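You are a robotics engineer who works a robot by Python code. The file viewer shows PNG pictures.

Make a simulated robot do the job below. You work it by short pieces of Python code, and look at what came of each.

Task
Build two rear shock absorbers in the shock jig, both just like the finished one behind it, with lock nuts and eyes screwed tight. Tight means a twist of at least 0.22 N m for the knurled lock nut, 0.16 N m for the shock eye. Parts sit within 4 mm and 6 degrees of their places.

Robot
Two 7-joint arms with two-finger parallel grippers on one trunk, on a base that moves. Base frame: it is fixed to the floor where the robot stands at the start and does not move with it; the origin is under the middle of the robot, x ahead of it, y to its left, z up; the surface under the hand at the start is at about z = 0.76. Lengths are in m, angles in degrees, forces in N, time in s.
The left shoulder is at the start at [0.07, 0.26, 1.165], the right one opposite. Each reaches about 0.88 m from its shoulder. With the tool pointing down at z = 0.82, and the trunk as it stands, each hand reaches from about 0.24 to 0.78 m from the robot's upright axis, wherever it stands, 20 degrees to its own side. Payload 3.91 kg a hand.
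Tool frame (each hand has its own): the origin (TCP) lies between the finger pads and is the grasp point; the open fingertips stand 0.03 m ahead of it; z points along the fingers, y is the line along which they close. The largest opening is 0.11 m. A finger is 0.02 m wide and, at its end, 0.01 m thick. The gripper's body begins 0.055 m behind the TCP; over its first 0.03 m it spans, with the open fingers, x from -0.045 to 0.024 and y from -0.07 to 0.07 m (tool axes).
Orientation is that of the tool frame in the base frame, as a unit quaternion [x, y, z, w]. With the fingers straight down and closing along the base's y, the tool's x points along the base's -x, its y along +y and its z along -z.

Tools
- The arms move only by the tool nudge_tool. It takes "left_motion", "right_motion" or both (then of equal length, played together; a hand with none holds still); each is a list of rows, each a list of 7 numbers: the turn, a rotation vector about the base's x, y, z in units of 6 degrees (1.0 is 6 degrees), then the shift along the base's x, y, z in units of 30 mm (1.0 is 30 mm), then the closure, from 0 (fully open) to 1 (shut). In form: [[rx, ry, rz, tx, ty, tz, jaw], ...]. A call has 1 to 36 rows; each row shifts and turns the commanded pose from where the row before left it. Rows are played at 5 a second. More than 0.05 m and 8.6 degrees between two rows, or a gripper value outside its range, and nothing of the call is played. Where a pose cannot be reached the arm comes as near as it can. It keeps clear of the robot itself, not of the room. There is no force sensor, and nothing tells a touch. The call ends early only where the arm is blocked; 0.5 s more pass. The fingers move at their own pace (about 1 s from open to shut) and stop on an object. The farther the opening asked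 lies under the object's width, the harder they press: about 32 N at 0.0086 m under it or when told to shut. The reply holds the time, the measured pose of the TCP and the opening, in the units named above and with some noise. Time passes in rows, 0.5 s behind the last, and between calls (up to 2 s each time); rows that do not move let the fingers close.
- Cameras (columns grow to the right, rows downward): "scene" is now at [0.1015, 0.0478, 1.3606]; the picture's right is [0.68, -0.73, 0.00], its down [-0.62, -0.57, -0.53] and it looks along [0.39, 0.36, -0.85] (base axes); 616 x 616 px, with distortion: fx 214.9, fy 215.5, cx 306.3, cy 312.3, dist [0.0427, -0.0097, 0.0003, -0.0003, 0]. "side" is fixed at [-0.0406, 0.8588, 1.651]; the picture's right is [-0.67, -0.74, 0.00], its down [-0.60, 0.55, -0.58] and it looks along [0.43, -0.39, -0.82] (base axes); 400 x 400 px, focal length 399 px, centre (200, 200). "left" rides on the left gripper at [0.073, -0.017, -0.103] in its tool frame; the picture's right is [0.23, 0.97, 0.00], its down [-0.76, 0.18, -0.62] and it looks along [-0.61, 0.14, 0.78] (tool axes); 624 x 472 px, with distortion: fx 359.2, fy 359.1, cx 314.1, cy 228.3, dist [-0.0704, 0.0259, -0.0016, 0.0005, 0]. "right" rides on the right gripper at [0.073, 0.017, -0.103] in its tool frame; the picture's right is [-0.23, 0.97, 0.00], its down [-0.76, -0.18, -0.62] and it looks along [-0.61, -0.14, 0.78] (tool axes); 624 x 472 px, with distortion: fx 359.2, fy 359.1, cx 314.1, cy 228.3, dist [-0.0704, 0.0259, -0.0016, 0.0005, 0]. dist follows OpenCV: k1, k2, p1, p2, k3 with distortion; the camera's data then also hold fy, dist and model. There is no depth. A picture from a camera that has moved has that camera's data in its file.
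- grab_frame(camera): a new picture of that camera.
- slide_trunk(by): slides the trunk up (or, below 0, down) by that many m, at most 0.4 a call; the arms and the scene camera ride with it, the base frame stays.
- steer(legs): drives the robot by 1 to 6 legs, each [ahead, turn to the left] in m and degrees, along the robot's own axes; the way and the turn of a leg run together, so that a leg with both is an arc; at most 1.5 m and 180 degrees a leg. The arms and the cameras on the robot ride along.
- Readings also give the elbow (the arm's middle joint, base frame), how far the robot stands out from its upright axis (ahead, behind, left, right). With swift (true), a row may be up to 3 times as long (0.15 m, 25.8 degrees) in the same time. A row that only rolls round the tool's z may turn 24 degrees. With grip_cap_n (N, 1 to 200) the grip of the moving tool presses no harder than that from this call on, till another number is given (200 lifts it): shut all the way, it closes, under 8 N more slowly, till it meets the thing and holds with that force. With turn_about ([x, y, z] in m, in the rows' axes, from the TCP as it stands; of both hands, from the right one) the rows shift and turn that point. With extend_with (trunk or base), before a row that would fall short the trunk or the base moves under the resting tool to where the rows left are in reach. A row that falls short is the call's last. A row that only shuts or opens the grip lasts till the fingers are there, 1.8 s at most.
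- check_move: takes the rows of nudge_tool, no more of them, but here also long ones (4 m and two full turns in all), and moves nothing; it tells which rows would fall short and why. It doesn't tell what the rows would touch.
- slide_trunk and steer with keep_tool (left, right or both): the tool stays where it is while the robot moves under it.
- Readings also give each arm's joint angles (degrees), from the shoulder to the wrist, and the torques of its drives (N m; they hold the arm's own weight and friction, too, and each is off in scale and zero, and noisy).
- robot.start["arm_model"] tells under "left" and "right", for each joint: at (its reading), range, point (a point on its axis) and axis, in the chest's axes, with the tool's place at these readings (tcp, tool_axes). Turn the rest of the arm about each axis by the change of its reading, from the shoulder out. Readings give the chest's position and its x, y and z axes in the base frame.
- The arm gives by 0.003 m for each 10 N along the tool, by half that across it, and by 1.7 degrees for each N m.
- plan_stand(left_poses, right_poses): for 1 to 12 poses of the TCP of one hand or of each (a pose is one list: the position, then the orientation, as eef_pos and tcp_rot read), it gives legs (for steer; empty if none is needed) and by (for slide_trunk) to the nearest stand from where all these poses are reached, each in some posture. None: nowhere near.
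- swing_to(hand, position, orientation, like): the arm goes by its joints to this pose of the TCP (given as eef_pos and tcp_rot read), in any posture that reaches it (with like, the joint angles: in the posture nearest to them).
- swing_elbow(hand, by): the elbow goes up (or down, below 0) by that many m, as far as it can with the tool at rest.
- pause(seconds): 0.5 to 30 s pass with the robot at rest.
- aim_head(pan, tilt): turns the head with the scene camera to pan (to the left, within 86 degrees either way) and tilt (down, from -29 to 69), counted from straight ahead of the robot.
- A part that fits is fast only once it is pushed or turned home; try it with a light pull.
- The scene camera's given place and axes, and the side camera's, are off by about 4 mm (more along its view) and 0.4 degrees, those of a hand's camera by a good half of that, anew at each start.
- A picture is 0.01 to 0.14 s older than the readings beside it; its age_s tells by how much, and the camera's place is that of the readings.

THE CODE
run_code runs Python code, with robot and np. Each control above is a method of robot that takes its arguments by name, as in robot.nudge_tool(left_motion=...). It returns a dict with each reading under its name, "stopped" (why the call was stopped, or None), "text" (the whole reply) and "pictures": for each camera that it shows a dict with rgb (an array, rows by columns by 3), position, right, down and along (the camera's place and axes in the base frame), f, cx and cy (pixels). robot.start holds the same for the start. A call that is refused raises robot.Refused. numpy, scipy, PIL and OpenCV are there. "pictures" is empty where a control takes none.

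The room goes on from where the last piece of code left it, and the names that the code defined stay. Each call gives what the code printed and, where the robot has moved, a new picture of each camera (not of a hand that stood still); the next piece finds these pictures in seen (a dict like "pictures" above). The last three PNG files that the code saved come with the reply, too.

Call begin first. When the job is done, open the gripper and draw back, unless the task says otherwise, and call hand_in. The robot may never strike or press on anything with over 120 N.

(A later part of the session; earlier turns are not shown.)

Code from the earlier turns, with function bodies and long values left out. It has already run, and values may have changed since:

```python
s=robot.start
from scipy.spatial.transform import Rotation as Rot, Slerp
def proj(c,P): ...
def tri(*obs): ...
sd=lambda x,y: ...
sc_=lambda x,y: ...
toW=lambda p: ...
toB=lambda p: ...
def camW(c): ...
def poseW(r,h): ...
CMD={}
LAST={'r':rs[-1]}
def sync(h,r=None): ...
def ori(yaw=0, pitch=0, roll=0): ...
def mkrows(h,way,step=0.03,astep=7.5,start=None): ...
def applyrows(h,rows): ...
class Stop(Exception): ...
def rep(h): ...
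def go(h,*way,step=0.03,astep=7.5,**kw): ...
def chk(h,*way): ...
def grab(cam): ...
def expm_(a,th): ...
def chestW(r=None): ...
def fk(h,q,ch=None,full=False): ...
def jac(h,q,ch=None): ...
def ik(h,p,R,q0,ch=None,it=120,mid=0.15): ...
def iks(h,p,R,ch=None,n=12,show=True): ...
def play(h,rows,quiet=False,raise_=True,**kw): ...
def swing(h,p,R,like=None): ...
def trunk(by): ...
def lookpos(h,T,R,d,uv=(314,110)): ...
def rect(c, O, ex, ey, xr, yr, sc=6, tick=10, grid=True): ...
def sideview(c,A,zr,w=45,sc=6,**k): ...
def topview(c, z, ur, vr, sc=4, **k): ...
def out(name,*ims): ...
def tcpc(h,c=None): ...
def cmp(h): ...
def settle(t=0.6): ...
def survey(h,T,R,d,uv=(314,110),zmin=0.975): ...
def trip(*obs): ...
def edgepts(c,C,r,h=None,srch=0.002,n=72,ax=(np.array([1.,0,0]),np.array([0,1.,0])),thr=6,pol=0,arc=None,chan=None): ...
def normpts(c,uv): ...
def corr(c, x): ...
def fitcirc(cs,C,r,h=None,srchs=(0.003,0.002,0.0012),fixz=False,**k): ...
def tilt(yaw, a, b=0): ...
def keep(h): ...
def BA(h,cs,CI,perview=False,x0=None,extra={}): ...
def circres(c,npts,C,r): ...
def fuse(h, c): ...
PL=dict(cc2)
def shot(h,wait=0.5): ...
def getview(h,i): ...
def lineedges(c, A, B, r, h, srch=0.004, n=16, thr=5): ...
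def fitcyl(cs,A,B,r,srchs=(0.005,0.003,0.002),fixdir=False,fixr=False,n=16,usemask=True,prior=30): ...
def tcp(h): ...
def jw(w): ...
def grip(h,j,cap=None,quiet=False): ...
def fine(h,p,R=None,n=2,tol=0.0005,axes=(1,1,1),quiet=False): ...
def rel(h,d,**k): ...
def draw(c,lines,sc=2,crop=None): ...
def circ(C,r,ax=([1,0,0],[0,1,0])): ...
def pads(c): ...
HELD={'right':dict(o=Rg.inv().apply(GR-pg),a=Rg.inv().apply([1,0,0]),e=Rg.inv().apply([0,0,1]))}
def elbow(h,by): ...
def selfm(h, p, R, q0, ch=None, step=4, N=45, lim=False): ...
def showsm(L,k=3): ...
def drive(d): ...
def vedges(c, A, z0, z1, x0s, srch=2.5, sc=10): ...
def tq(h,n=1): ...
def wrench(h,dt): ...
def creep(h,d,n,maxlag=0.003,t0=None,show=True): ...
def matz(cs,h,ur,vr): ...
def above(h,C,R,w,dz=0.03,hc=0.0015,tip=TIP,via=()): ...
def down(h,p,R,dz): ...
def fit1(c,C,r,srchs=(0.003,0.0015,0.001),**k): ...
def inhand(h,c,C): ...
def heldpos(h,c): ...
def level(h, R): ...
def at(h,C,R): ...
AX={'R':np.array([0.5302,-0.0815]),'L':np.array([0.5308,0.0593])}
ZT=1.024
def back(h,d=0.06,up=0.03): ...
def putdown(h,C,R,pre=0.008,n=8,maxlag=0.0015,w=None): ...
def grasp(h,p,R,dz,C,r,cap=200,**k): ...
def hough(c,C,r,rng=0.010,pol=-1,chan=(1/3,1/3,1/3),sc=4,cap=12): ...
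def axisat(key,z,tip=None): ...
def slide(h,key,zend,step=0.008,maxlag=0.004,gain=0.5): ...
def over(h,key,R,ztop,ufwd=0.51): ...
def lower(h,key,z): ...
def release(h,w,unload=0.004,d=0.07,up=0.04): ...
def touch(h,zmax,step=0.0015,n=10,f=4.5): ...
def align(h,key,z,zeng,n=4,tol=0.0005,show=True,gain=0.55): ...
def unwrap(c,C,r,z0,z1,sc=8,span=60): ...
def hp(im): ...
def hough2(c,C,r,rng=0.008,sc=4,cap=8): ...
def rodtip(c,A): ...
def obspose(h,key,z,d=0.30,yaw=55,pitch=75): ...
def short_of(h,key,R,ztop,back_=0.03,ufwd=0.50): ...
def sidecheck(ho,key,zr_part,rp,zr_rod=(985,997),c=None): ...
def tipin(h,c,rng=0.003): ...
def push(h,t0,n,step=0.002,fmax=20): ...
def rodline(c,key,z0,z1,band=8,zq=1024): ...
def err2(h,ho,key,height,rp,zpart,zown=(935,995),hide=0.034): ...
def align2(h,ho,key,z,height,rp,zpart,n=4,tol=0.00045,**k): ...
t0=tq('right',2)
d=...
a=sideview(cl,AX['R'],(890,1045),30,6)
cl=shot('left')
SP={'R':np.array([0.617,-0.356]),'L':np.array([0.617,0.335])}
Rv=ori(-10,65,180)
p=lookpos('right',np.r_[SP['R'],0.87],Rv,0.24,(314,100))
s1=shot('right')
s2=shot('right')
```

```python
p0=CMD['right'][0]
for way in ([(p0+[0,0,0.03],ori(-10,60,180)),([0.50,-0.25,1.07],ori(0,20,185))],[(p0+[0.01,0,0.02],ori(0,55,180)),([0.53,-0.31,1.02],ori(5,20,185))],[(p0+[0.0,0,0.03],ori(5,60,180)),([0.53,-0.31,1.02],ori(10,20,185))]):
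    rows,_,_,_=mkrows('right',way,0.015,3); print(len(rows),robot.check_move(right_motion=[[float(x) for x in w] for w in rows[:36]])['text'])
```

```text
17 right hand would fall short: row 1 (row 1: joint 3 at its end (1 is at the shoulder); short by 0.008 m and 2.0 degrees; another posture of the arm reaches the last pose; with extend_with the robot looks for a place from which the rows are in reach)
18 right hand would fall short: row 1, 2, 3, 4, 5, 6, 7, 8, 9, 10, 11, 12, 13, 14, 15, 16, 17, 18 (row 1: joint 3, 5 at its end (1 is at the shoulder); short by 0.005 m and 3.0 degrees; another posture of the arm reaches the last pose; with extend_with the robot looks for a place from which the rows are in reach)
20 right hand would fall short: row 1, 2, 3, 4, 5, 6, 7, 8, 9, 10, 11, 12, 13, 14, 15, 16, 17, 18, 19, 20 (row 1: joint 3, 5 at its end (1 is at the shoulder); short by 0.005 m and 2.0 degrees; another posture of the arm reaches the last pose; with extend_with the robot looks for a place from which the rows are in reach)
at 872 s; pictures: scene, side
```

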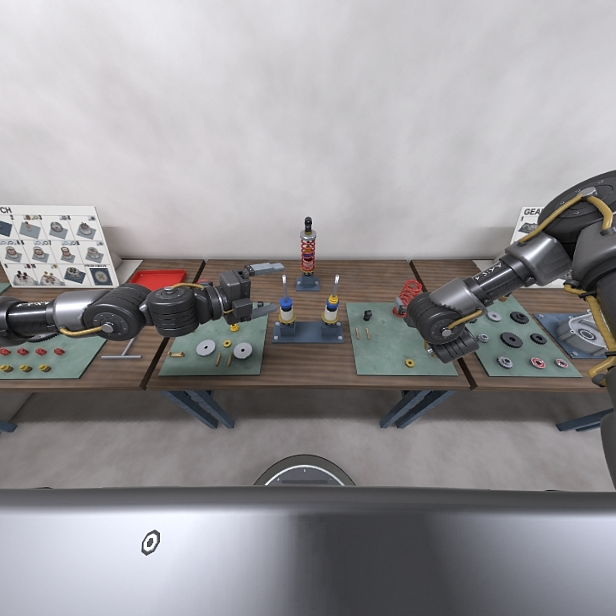

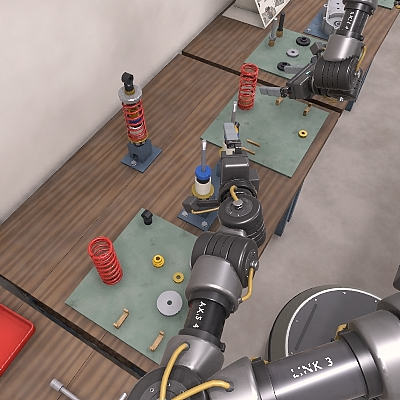

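```python
def jpath(h,qb,n=12,show=True):
    qa=np.array(LAST['r'][h+'_joint angles'],float); p0,R0_=fk(h,qa); W=[]
    dp=CMD[h][0]-p0; dR=CMD[h][1]*Rot.from_matrix(R0_).inv()
    for t in np.linspace(0,1,n+1)[1:]:
        p,R=fk(h,qa+(np.array(qb)-qa)*t); W.append((p+dp,dR*Rot.from_matrix(R)))
    if show:
        for p,R in W[::2]: print('  ',p,'tips',p+R.apply([0,0,0.03]))
    return W
W=jpath('right',[112,36,-126,122,-64,-35,15])
rows,_,_,_=mkrows('right',W,0.03,7); print(len(rows),robot.check_move(right_motion=[[float(x) for x in w] for w in rows[:36]])['text'])
```

```text
[ 0.5089 -0.3382  0.9289] tips [ 0.5351 -0.3442  0.9155]
   [ 0.5128 -0.3409  0.9323] tips [ 0.5376 -0.3485  0.9174]
   [ 0.5155 -0.3386  0.9363] tips [ 0.5389 -0.3468  0.9194]
   [ 0.5176 -0.3311  0.9417] tips [ 0.5394 -0.3392  0.9228]
   [ 0.5193 -0.3189  0.9497] tips [ 0.5397 -0.3259  0.9288]
   [ 0.5208 -0.3025  0.9611] tips [ 0.5398 -0.3076  0.9385]
12 every row is in reach
at 872 s; pictures: scene, side
```

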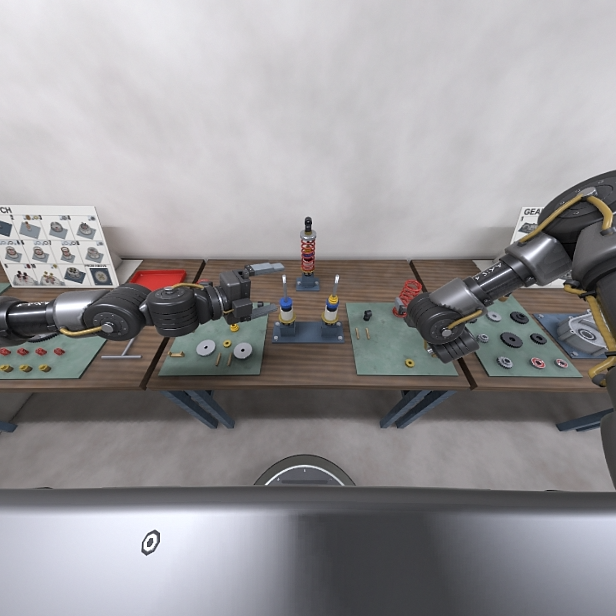

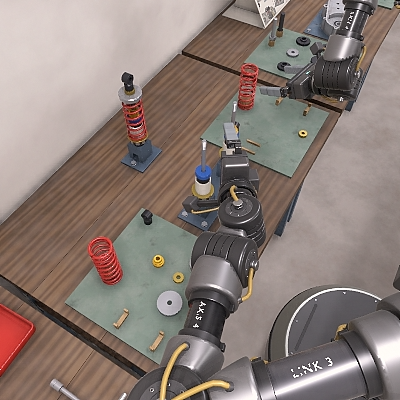

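```python
go('right',*W,step=0.03,astep=7)
go('right',([0.55,-0.30,1.02],ori(0,20,220)),([0.60,-0.31,1.0],ori(265)),step=0.02,astep=5); s2=shot('right')
go('right',([0.61,-0.345,1.0],ori(200)),step=0.02,astep=5); s3=shot('right')
print([c['position'] for c in(s1,s2,s3)])
out('a.png',*[sideview(c,SP['R'],(730,960),40,4.5) for c in(s1,s2,s3)])
out('b.png',*[topview(c,0.912,(580,655),(-395,-320),6) for c in(s1,s2,s3)])
```

```text
right p [ 0.5221 -0.2911  0.9674] err mm [ 0.7  1.8 -1.1] rot err [0.1 0.2 0.5] w 0.1095 q [110.9, 36.5, -124.1, 121.8, -65.0, -35.1, 14.2]
right p [ 0.6017 -0.311   1.0005] err mm [ 1.7 -1.   0.5] rot err [-0.1  0.3  0.3] w 0.1095 q [112.3, 21.3, -131.4, 66.7, -67.8, 32.0, -131.7]
right p [ 0.6113 -0.3453  1.0007] err mm [ 1.3 -0.3  0.7] rot err [ 0.1  0.3 -0. ] w 0.1095 q [108.2, 23.3, -124.7, 56.8, -76.4, 29.0, -78.6]
[array([ 0.4412, -0.3401,  1.0374]), array([ 0.6264, -0.2392,  1.1045]), array([ 0.6864, -0.3375,  1.1047])]
at 884 s; pictures: scene, right, side, a.png, b.png
```

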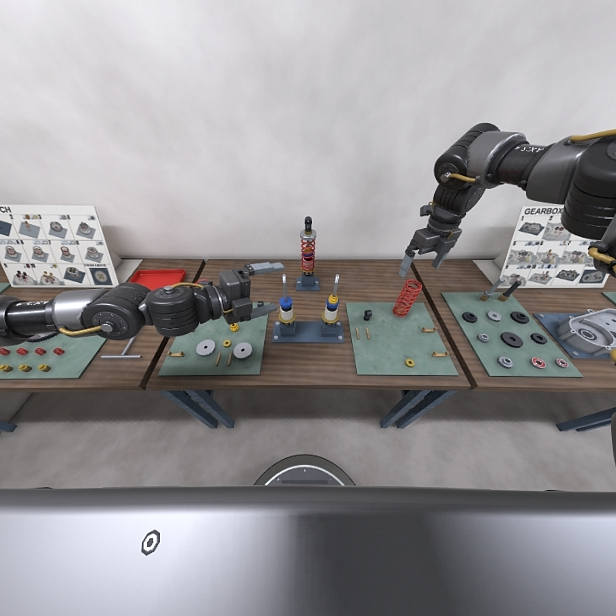

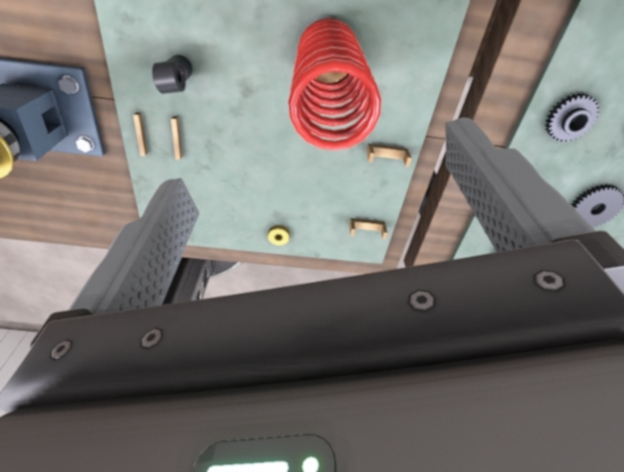

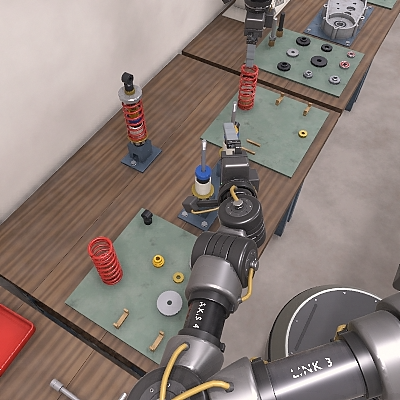

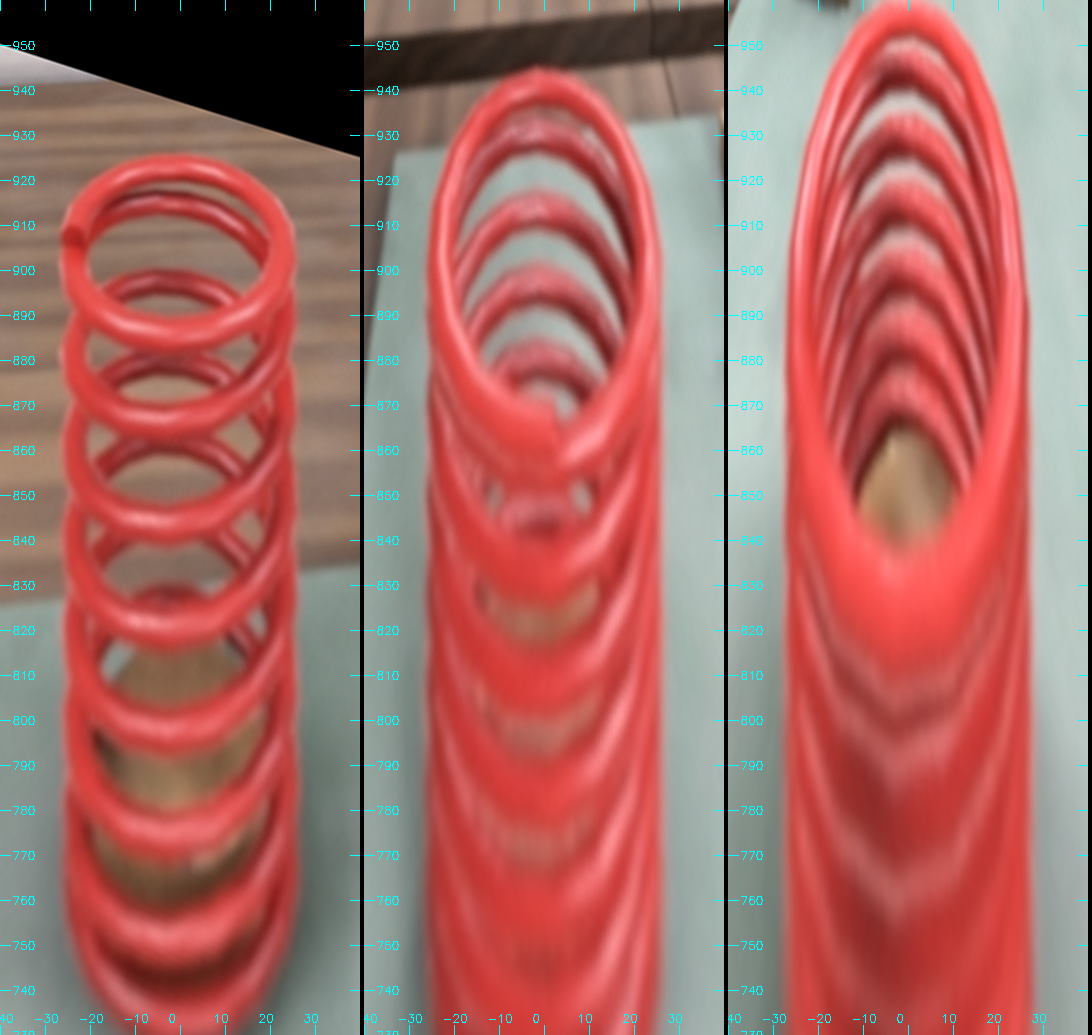

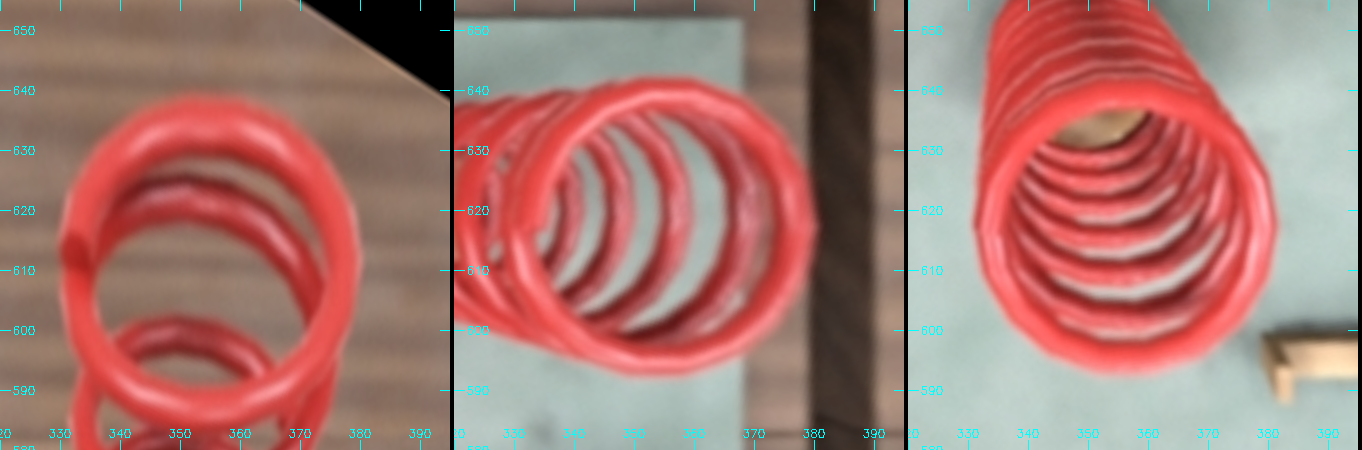

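```python
import inspect, datetime
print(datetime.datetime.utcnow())
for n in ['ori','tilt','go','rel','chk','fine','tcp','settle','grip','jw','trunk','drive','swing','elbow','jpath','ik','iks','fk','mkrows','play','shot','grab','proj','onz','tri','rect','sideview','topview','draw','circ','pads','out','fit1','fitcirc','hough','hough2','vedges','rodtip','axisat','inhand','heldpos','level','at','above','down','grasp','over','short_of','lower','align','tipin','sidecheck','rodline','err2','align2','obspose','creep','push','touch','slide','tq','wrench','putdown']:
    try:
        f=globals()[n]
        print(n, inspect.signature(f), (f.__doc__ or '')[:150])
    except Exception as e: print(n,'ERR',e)
print(PL); print(SP); print(HELD); print(AX)
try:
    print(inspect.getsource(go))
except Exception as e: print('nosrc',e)
c=shot('right'); out('r',c['rgb'])
s=grab('scene'); out('s',s['rgb'])
```

```text
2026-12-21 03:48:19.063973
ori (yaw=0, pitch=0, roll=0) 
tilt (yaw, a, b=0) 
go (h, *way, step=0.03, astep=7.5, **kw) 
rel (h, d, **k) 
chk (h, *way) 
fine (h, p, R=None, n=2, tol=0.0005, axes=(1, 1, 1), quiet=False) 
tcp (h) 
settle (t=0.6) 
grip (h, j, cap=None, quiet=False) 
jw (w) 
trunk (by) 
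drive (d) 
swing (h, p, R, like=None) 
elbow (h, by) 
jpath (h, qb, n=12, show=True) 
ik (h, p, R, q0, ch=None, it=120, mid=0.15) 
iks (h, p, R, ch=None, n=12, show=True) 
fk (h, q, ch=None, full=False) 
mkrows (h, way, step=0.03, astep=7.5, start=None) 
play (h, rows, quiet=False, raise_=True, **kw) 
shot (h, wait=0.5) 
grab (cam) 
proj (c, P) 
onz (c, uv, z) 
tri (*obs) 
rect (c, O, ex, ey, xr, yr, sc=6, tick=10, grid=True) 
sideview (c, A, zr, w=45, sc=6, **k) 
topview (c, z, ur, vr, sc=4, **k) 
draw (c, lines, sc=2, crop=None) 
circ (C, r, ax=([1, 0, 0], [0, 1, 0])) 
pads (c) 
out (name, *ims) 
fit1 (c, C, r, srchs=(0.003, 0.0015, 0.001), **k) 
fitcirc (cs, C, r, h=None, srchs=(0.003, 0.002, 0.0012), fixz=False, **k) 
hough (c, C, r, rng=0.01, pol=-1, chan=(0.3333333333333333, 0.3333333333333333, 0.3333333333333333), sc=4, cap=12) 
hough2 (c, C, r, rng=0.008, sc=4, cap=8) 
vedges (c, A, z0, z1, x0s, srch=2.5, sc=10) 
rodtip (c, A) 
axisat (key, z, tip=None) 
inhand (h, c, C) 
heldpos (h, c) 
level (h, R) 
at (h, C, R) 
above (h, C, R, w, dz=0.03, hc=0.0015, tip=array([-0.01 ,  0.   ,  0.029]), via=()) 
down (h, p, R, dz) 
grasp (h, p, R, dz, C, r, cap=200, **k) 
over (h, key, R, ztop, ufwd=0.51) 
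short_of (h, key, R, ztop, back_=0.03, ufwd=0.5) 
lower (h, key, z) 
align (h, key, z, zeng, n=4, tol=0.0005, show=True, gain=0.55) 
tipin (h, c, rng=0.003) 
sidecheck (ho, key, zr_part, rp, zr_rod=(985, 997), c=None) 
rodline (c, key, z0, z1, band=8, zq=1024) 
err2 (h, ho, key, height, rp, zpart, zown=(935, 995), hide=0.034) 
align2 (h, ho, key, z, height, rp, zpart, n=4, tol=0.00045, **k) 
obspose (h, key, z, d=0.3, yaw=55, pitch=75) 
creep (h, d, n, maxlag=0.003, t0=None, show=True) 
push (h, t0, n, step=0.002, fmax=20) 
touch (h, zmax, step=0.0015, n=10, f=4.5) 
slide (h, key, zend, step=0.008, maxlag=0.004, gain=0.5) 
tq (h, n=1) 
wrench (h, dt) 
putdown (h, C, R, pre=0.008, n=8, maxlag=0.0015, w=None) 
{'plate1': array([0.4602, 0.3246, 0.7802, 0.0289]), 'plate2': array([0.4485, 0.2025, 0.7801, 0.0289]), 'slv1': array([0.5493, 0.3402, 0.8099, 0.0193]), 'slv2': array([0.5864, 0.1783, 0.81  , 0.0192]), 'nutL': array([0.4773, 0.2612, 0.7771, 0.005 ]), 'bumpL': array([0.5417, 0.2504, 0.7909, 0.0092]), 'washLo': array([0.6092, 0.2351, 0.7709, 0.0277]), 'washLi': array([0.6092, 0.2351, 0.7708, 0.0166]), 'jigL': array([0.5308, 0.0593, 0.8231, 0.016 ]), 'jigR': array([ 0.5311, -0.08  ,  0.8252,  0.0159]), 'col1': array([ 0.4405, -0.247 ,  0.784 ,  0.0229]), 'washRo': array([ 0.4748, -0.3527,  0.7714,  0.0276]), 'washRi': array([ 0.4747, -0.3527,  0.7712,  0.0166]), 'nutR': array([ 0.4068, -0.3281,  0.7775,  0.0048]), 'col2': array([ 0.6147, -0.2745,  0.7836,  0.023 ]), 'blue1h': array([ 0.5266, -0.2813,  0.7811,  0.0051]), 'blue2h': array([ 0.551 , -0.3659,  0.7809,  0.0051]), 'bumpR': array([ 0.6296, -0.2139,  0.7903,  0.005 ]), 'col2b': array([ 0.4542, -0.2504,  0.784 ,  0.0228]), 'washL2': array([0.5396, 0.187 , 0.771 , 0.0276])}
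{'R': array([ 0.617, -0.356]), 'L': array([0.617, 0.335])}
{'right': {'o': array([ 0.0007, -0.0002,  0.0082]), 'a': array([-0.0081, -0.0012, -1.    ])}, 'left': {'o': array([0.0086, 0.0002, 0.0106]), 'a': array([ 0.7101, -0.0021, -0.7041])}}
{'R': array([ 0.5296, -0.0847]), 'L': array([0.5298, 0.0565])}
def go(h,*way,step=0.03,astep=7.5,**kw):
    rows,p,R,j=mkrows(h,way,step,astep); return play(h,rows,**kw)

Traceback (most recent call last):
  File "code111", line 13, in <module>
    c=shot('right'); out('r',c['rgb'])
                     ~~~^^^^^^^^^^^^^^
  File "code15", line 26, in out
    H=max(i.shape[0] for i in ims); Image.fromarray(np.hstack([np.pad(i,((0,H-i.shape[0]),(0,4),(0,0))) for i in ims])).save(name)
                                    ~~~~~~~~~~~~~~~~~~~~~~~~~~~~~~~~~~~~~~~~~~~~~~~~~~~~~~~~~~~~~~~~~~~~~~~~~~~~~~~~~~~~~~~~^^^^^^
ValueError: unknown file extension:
at 884 s; pictures: scene, side
```

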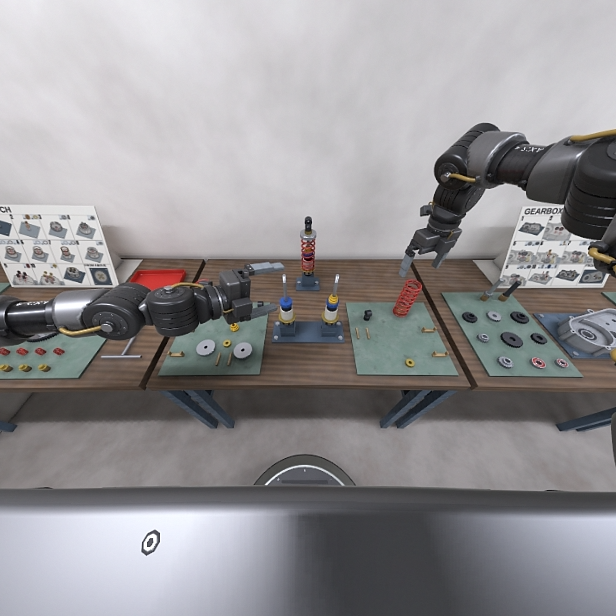

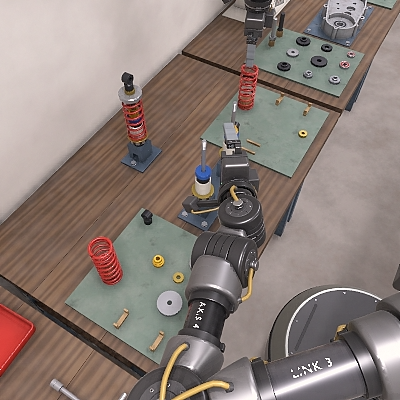

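```python
out('r.png',c['rgb'])
```

```text
at 884 s; pictures: r.png
```

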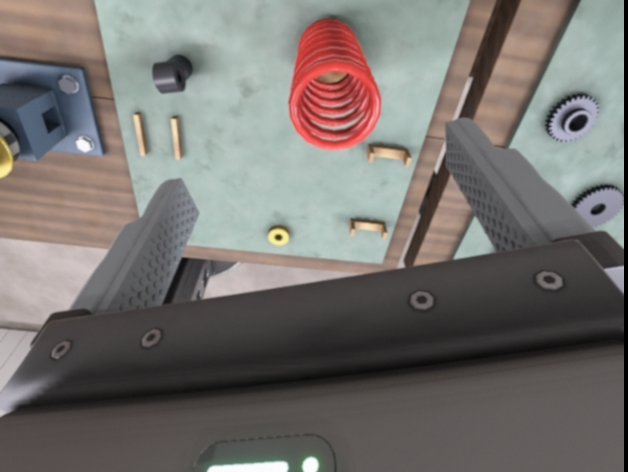

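```python
RED=(1,-0.5,-0.5)
x,md,n=fit1(c,[0.617,-0.356,0.909],0.0255,srchs=(0.003,0.0015),pol=0); print(x,md,n)
x2,md,n=fit1(c,[0.617,-0.356,0.909],0.0205,srchs=(0.002,0.001),pol=0); print(x2,md,n)
out('r.png',draw(c,[circ(x,x[3]),circ(x2,x2[3]),circ([0.617,-0.356,0.770],0.0255)],4,(270,0,400,170)))
R=ori(194.5)
print(chk('right',([0.617,-0.356,0.9],ori(200)),([0.617,-0.356,1.0],),([0.58,-0.2,1.17],R),([0.53,-0.085,1.17],R),([0.53,-0.085,0.98],R)))
```

```text
[ 0.6179 -0.3563  0.909   0.0262] 0.84 73
[ 0.6155 -0.3566  0.909   0.0207] 0.36 72
every row is in reach
{'stopped': None, 'text': 'every row is in reach', 'every row is in reach': '', 'pictures': {}}
at 884 s; pictures: scene, side, r.png
```

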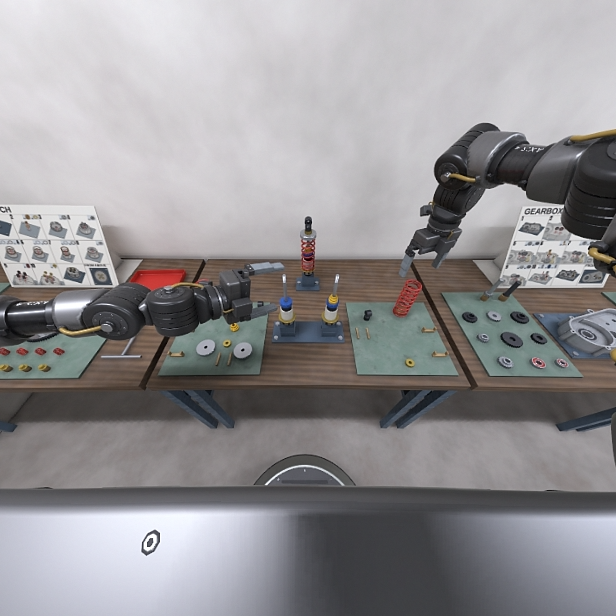

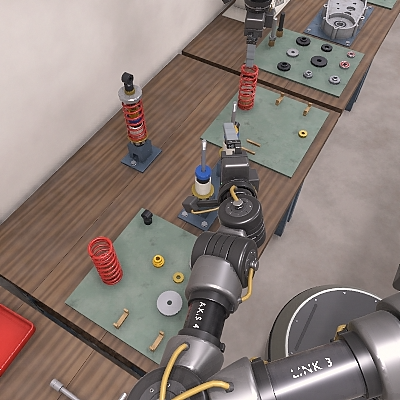

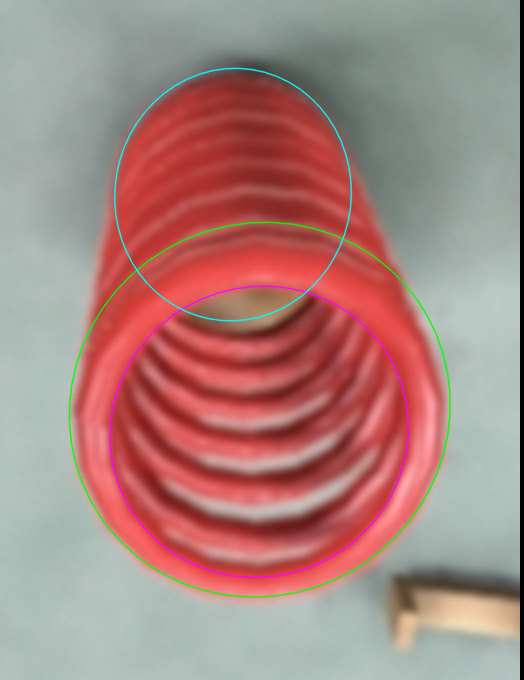

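```python
h='right'; R=ori(194.5); P=np.array([0.6165,-0.3563,0.897])
go(h,(P+[0,0,0.06],R,jw(0.075)),quiet=True,step=0.02); fine(h,P+[0,0,0.06],R)
c=shot(h); x2,md,n=fit1(c,[0.6165,-0.3563,0.9085],0.0205,srchs=(0.002,0.001),pol=0); print(x2,md,n)
a=draw(c,[circ(x2,x2[3]),circ([0.6165,-0.3563,0.9085],0.0255),circ([0.6165,-0.3563,0.770],0.0255)]+pads(c),2,(150,0,500,300))
rel(h,[0,0,-0.055],step=0.012,quiet=True); fine(h,P,R)
c=shot(h); x3,md,n=fit1(c,[0.6165,-0.3563,0.9085],0.0205,srchs=(0.002,0.001),pol=0); print(x3,md,n)
out('r.png',a,draw(c,[circ(x3,x3[3]),circ([0.6165,-0.3563,0.9085],0.0255),circ([0.6165,-0.3563,0.770],0.0255)]+pads(c),2,(150,0,500,350)))
```

```text
right fine: at [ 0.6165 -0.3545  0.9576] left mm [-0.  -1.8 -0.6] [-0.19 -0.23  0.19] q [103.3, 24.0, -123.8, 54.4, -73.6, 26.3, -74.0]
[ 0.617  -0.3562  0.9085  0.0195] 0.3 72
right fine: at [ 0.6161 -0.3569  0.8969] left mm [0.4 0.6 0.1] [ 0.14 -0.06 -0.13] q [97.0, 23.9, -123.6, 52.9, -68.5, 23.1, -73.4]
[ 0.6169 -0.3566  0.9085  0.0191] 0.54 73
at 893 s; pictures: scene, right, side, r.png
```

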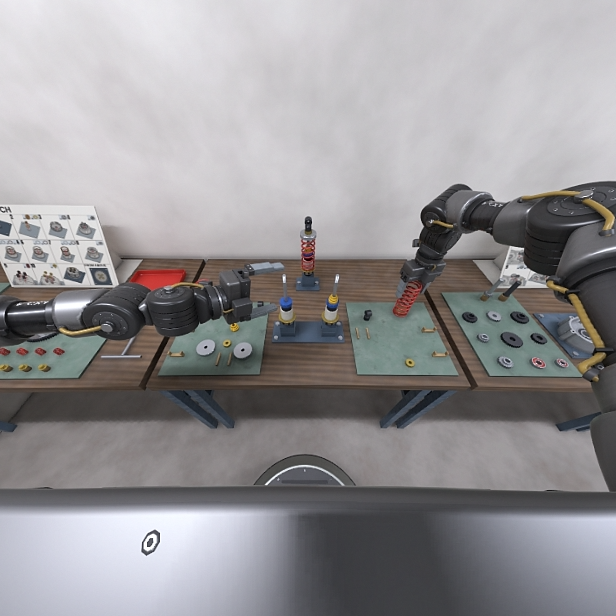

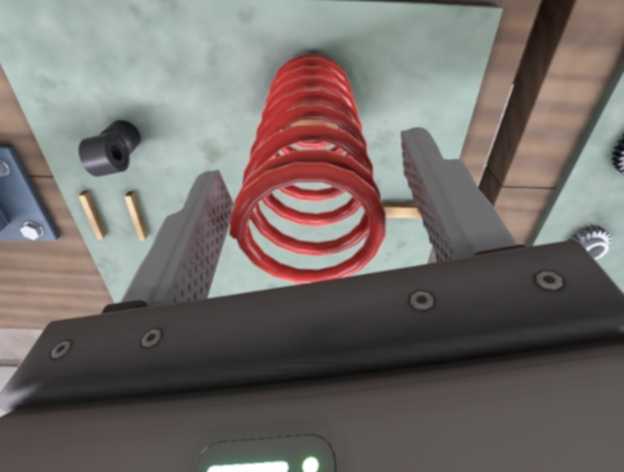

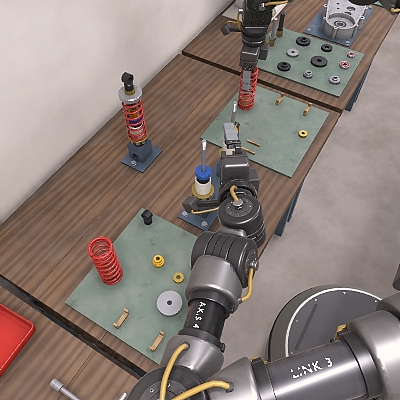

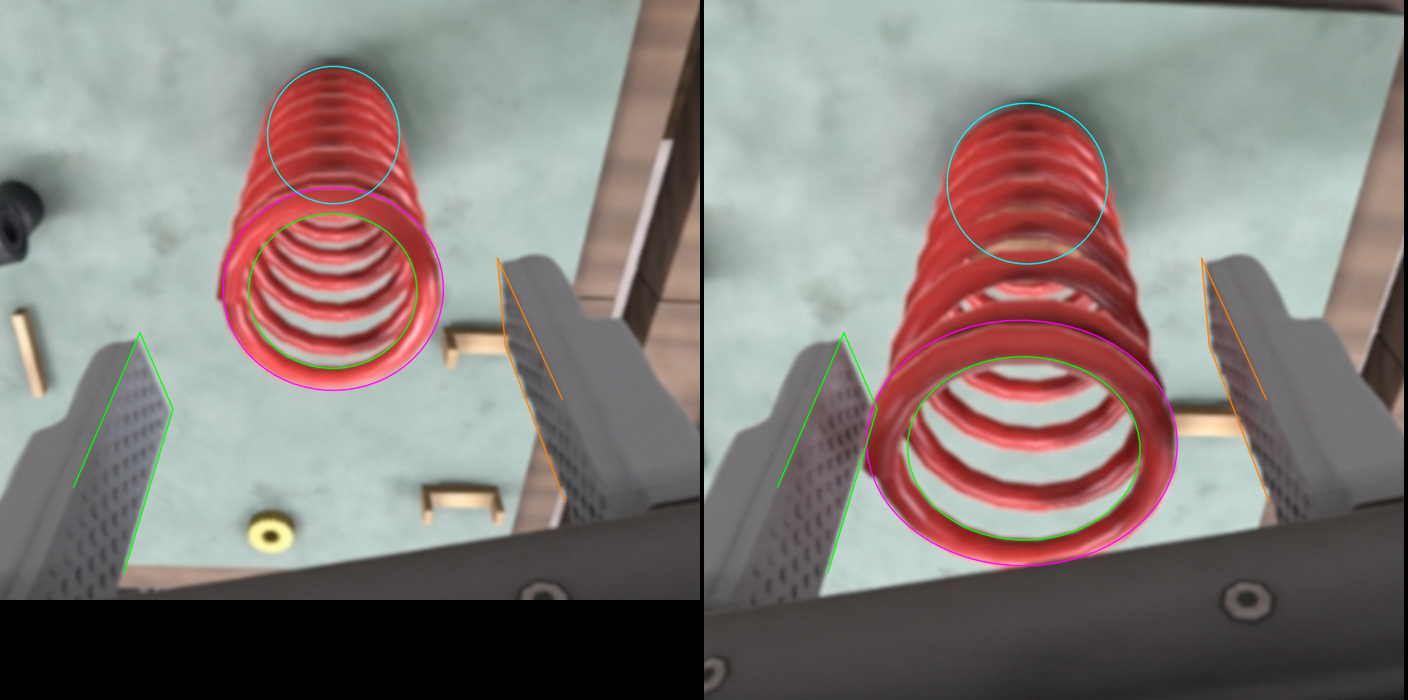

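```python
grip(h,1.0,cap=20); c0=shot(h)
x3,md,n=fit1(c0,[0.6165,-0.3563,0.9085],0.0255,srchs=(0.002,0.001),pol=0); print(x3,md,n)
HELD[h]=inhand(h,c0,[0.6167,-0.3565,0.911]); print(HELD[h])
print(creep(h,[0,0,0.008],3,maxlag=0.004))
rel(h,[0,0,0.05],step=0.01,quiet=True)
c=shot(h); C,ax=heldpos(h,c); print(C,ax,c['w'])
out('r.png',draw(c0,[circ([0.6167,-0.3565,0.9085],0.0255),circ([0.6167,-0.3565,0.7705],0.0255)]+pads(c0),2,(150,0,500,350)),draw(c,[circ(C-ax*0.0025,0.0255),circ(C-ax*0.1405,0.0255)]+pads(c),2,(150,0,500,350)))
```

```text
right width 0.0503
[ 0.6164 -0.357   0.9085  0.0254] 0.55 73
{'o': array([ 0.0009,  0.0001, -0.0138]), 'a': array([-0.0019,  0.0003, -1.    ])}
0 p [ 0.617  -0.3569  0.905 ] lag [-1.2  0.2  0.2] F [ 4.1  1.5 -3.2] w 0.0503
1 p [ 0.617  -0.3575  0.9127] lag [-1.2  0.8  0.5] F [-1.4  0.5 -3.9] w 0.0503
2 p [ 0.6168 -0.3573  0.9219] lag [-1.   0.7 -0.7] F [ 5.6 -1.  -3.9] w 0.0503
True
[ 0.6182 -0.3568  0.9862] [-0.0072  0.0018  1.    ] 0.0503
at 899 s; pictures: scene, right, side, r.png
```

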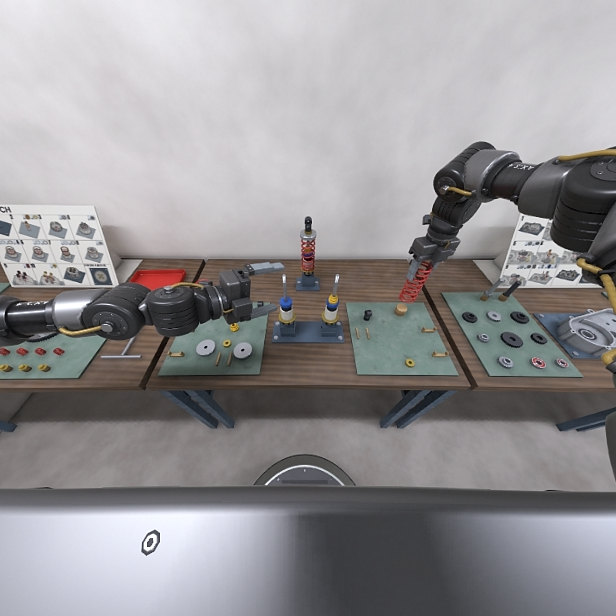

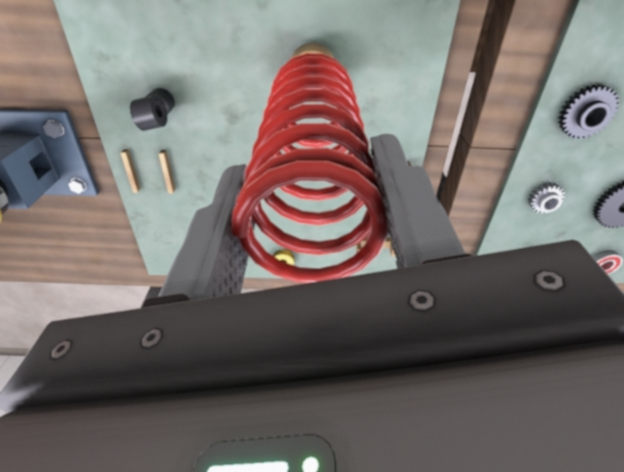

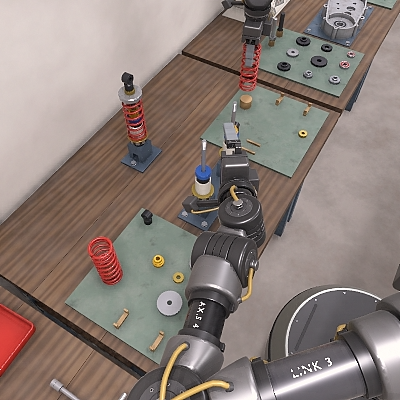

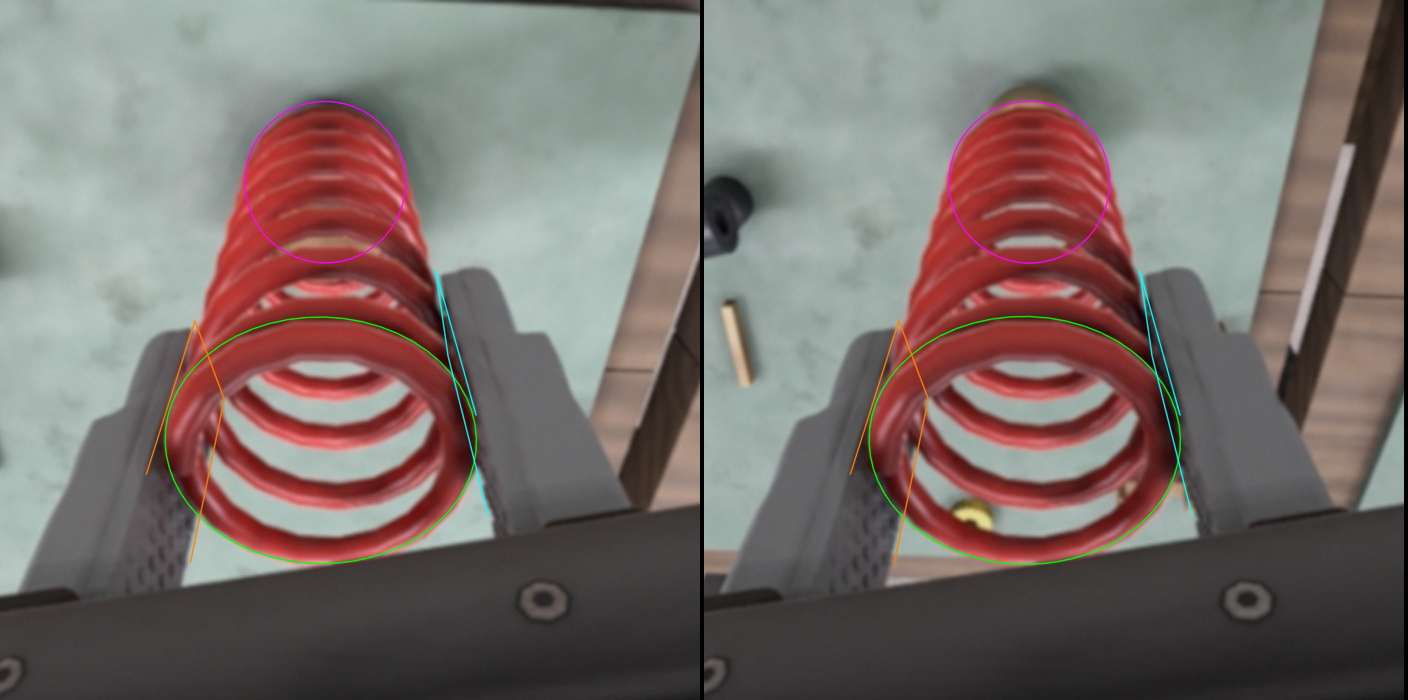

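```python
R=level(h,CMD[h][1]); R=level(h,ori(194.5))
pt=at(h,np.r_[AX['R'],1.185],R); print(pt)
go(h,([0.61,-0.34,1.10],R),([0.575,-0.22,1.175],R),(pt+[0,-0.03,0.004],R),quiet=True,step=0.025); go(h,(pt,R),quiet=True,step=0.012); fine(h,pt,R)
c=shot(h); co=shot('left',0); C,ax=heldpos(h,c); print(C,ax)
L=[circ(C-ax*0.0025,0.0255),circ(C-ax*0.1405,0.0255),circ(np.r_[AX['R'],ZT],0.0048),circ(np.r_[axisat('R',0.925),0.925],0.0183)]
out('r.png',draw(c,L,2,(150,0,500,350)),draw(co,L,2,(150,0,500,470)))
```

```text
[ 0.5287 -0.0848  1.1712]
right fine: at [ 0.5296 -0.0844  1.1701] left mm [-0.9 -0.4  1. ] [-0.03 -0.04 -0.06] q [132.7, 0.4, -125.0, 73.7, -71.0, 50.3, -36.7]
[ 0.5305 -0.0843  1.184 ] [ 0.0008 -0.0006  1.    ]
at 907 s; pictures: scene, right, side, r.png
```

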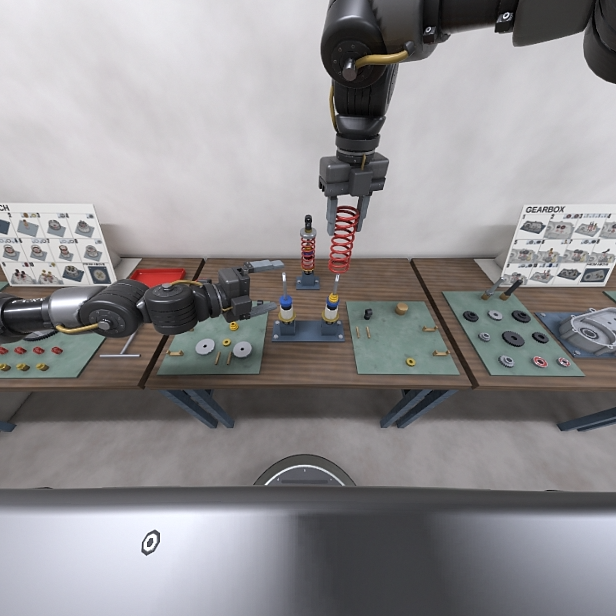

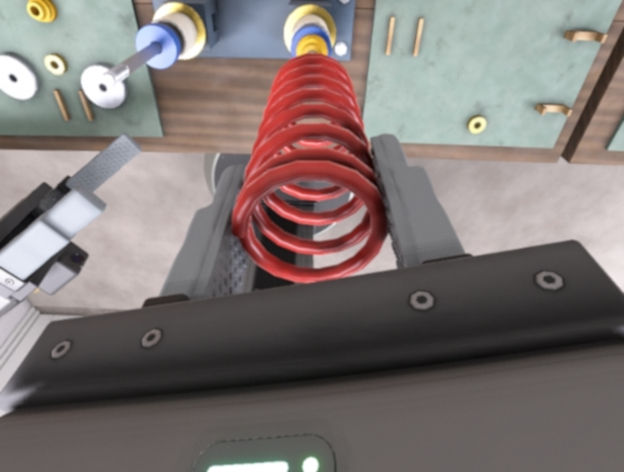

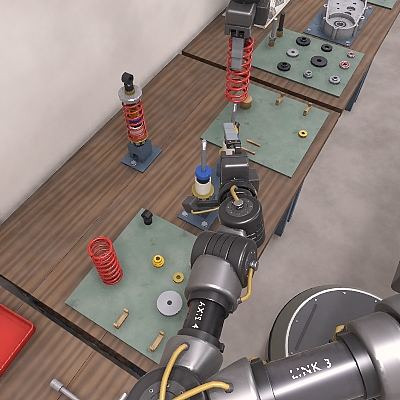

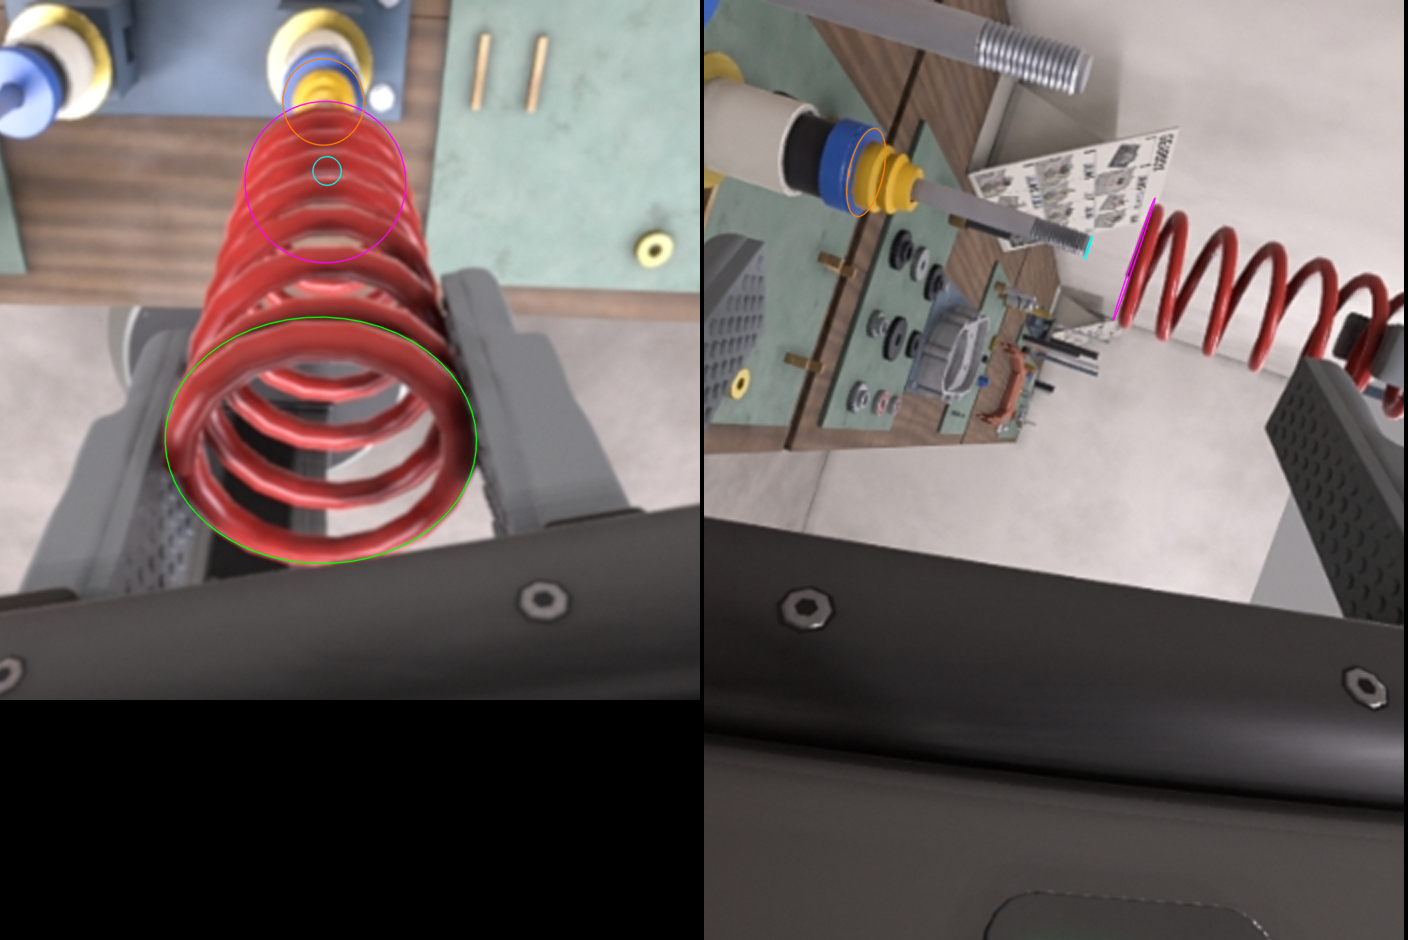

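```python
pt=at(h,np.r_[axisat('R',0.925),0.932+0.141],R)
go(h,(CMD[h][0]+(pt-tcp(h)[0]),),quiet=True,step=0.012); fine(h,pt,R)
c=shot(h); co=shot('left',0); C,ax=heldpos(h,c); print(C,ax)
L=[circ(C-ax*0.0025,0.0255),circ(C-ax*0.1385,0.0255),circ(np.r_[axisat('R',0.895),0.895],0.0193),circ(np.r_[axisat('R',0.925),0.925],0.0183)]
out('r.png',draw(c,L,4,(240,0,390,170)),sideview(co,axisat('R',0.92),(850,990),40,5))
```

```text
right fine: at [ 0.5289 -0.0835  1.0589] left mm [0.5 0.7 0.3] [ 0.   -0.16 -0.03] q [121.3, 4.4, -121.3, 82.9, -65.5, 34.5, -27.5]
[ 0.5298 -0.0833  1.0727] [0.0028 0.0001 1.    ]
at 912 s; pictures: scene, right, side, r.png
```

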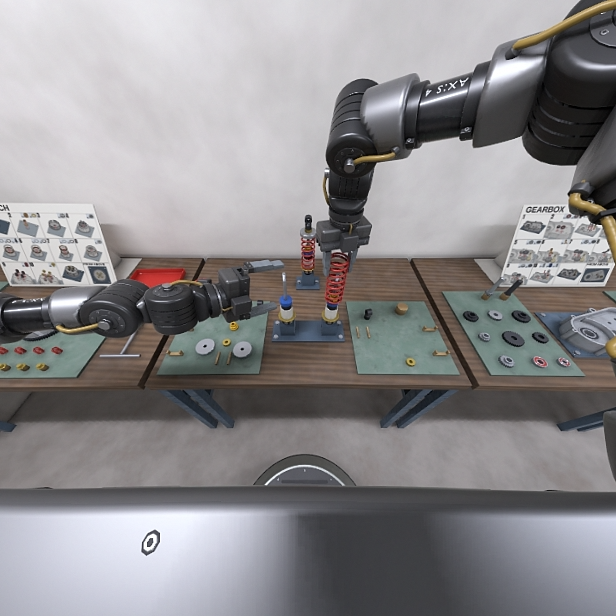

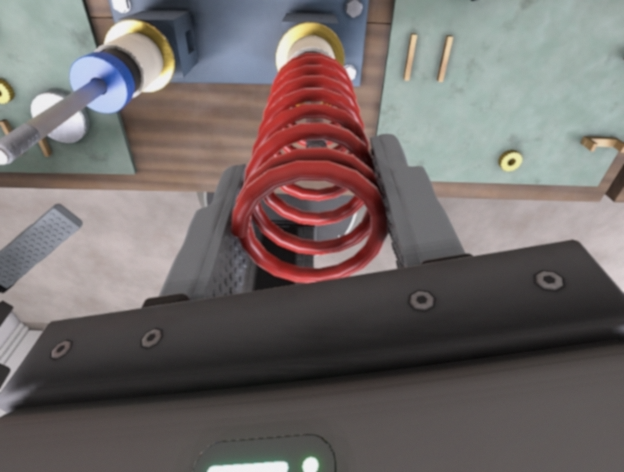

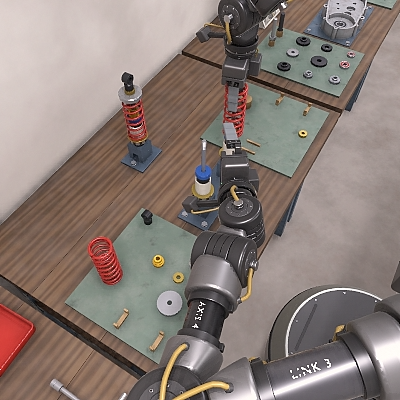

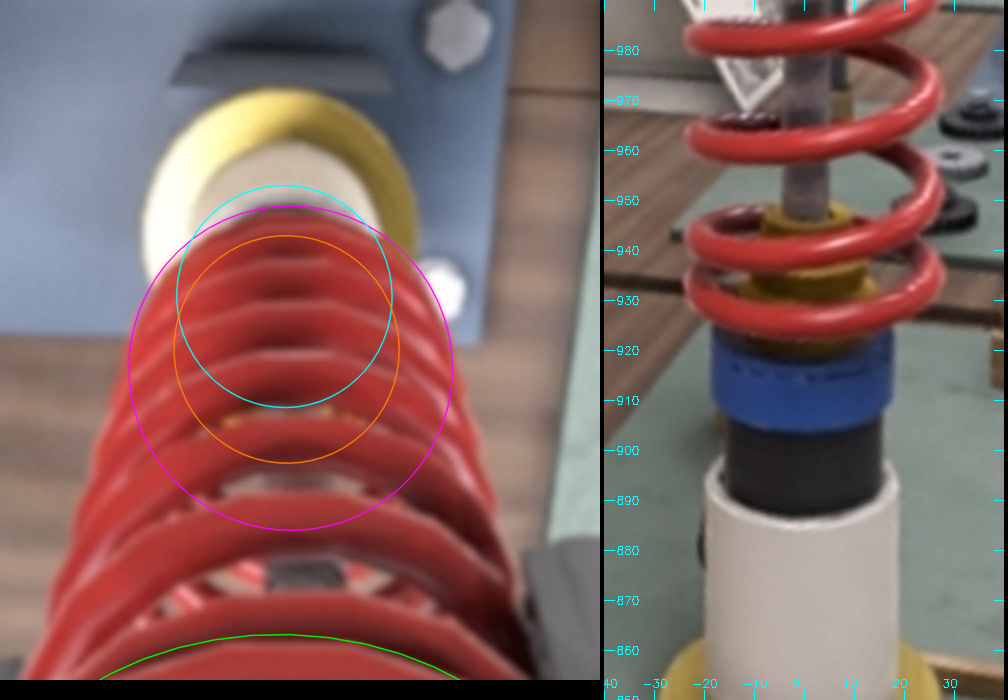

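```python
ex=vedges(co,AX['R'],950,960,(0,))[2]; print(ex)
rel(h,-0.0025*ex,quiet=True); settle(0.5)
co=shot('left',0); a=sideview(co,axisat('R',0.92),(850,990),40,5)
t0=tq(h,2); ok=creep(h,[0,0,-0.006],5,maxlag=0.003,t0=t0); print(ok)
c=shot(h); co=shot('left',0); C,ax=heldpos(h,c); print(C,ax)
L=[circ(C-ax*0.0025,0.0255),circ(C-ax*0.1385,0.0255),circ(np.r_[axisat('R',0.895),0.895],0.0193),circ(np.r_[axisat('R',0.853),0.853],0.0277)]
out('r.png',a,draw(c,L,4,(240,0,390,170)),sideview(co,axisat('R',0.92),(850,990),40,5))
```

```text
[-0.9696 -0.2446  0.    ]
0 p [ 0.5328 -0.0823  1.0531] lag [-1.6 -0.9 -1.2] F [-2.  -1.6  0.3] w 0.0503
1 p [ 0.5303 -0.0833  1.0464] lag [ 0.9  0.1 -0.5] F [0.7 0.1 0.2] w 0.0503
2 p [ 0.5312 -0.083   1.0392] lag [-0.1 -0.2  0.7] F [0.4 0.2 0.9] w 0.0503
3 p [ 0.5318 -0.0818  1.0344] lag [-0.7 -1.3 -0.5] F [ 3.5 -0.5 -0.4] w 0.0503
4 p [ 0.5322 -0.0828  1.0286] lag [-1.1 -0.4 -0.7] F [ 3.1 -0.6  1. ] w 0.0503
True
[ 0.533  -0.0825  1.0424] [0.0024 0.0007 1.    ]
at 917 s; pictures: scene, right, side, r.png
```

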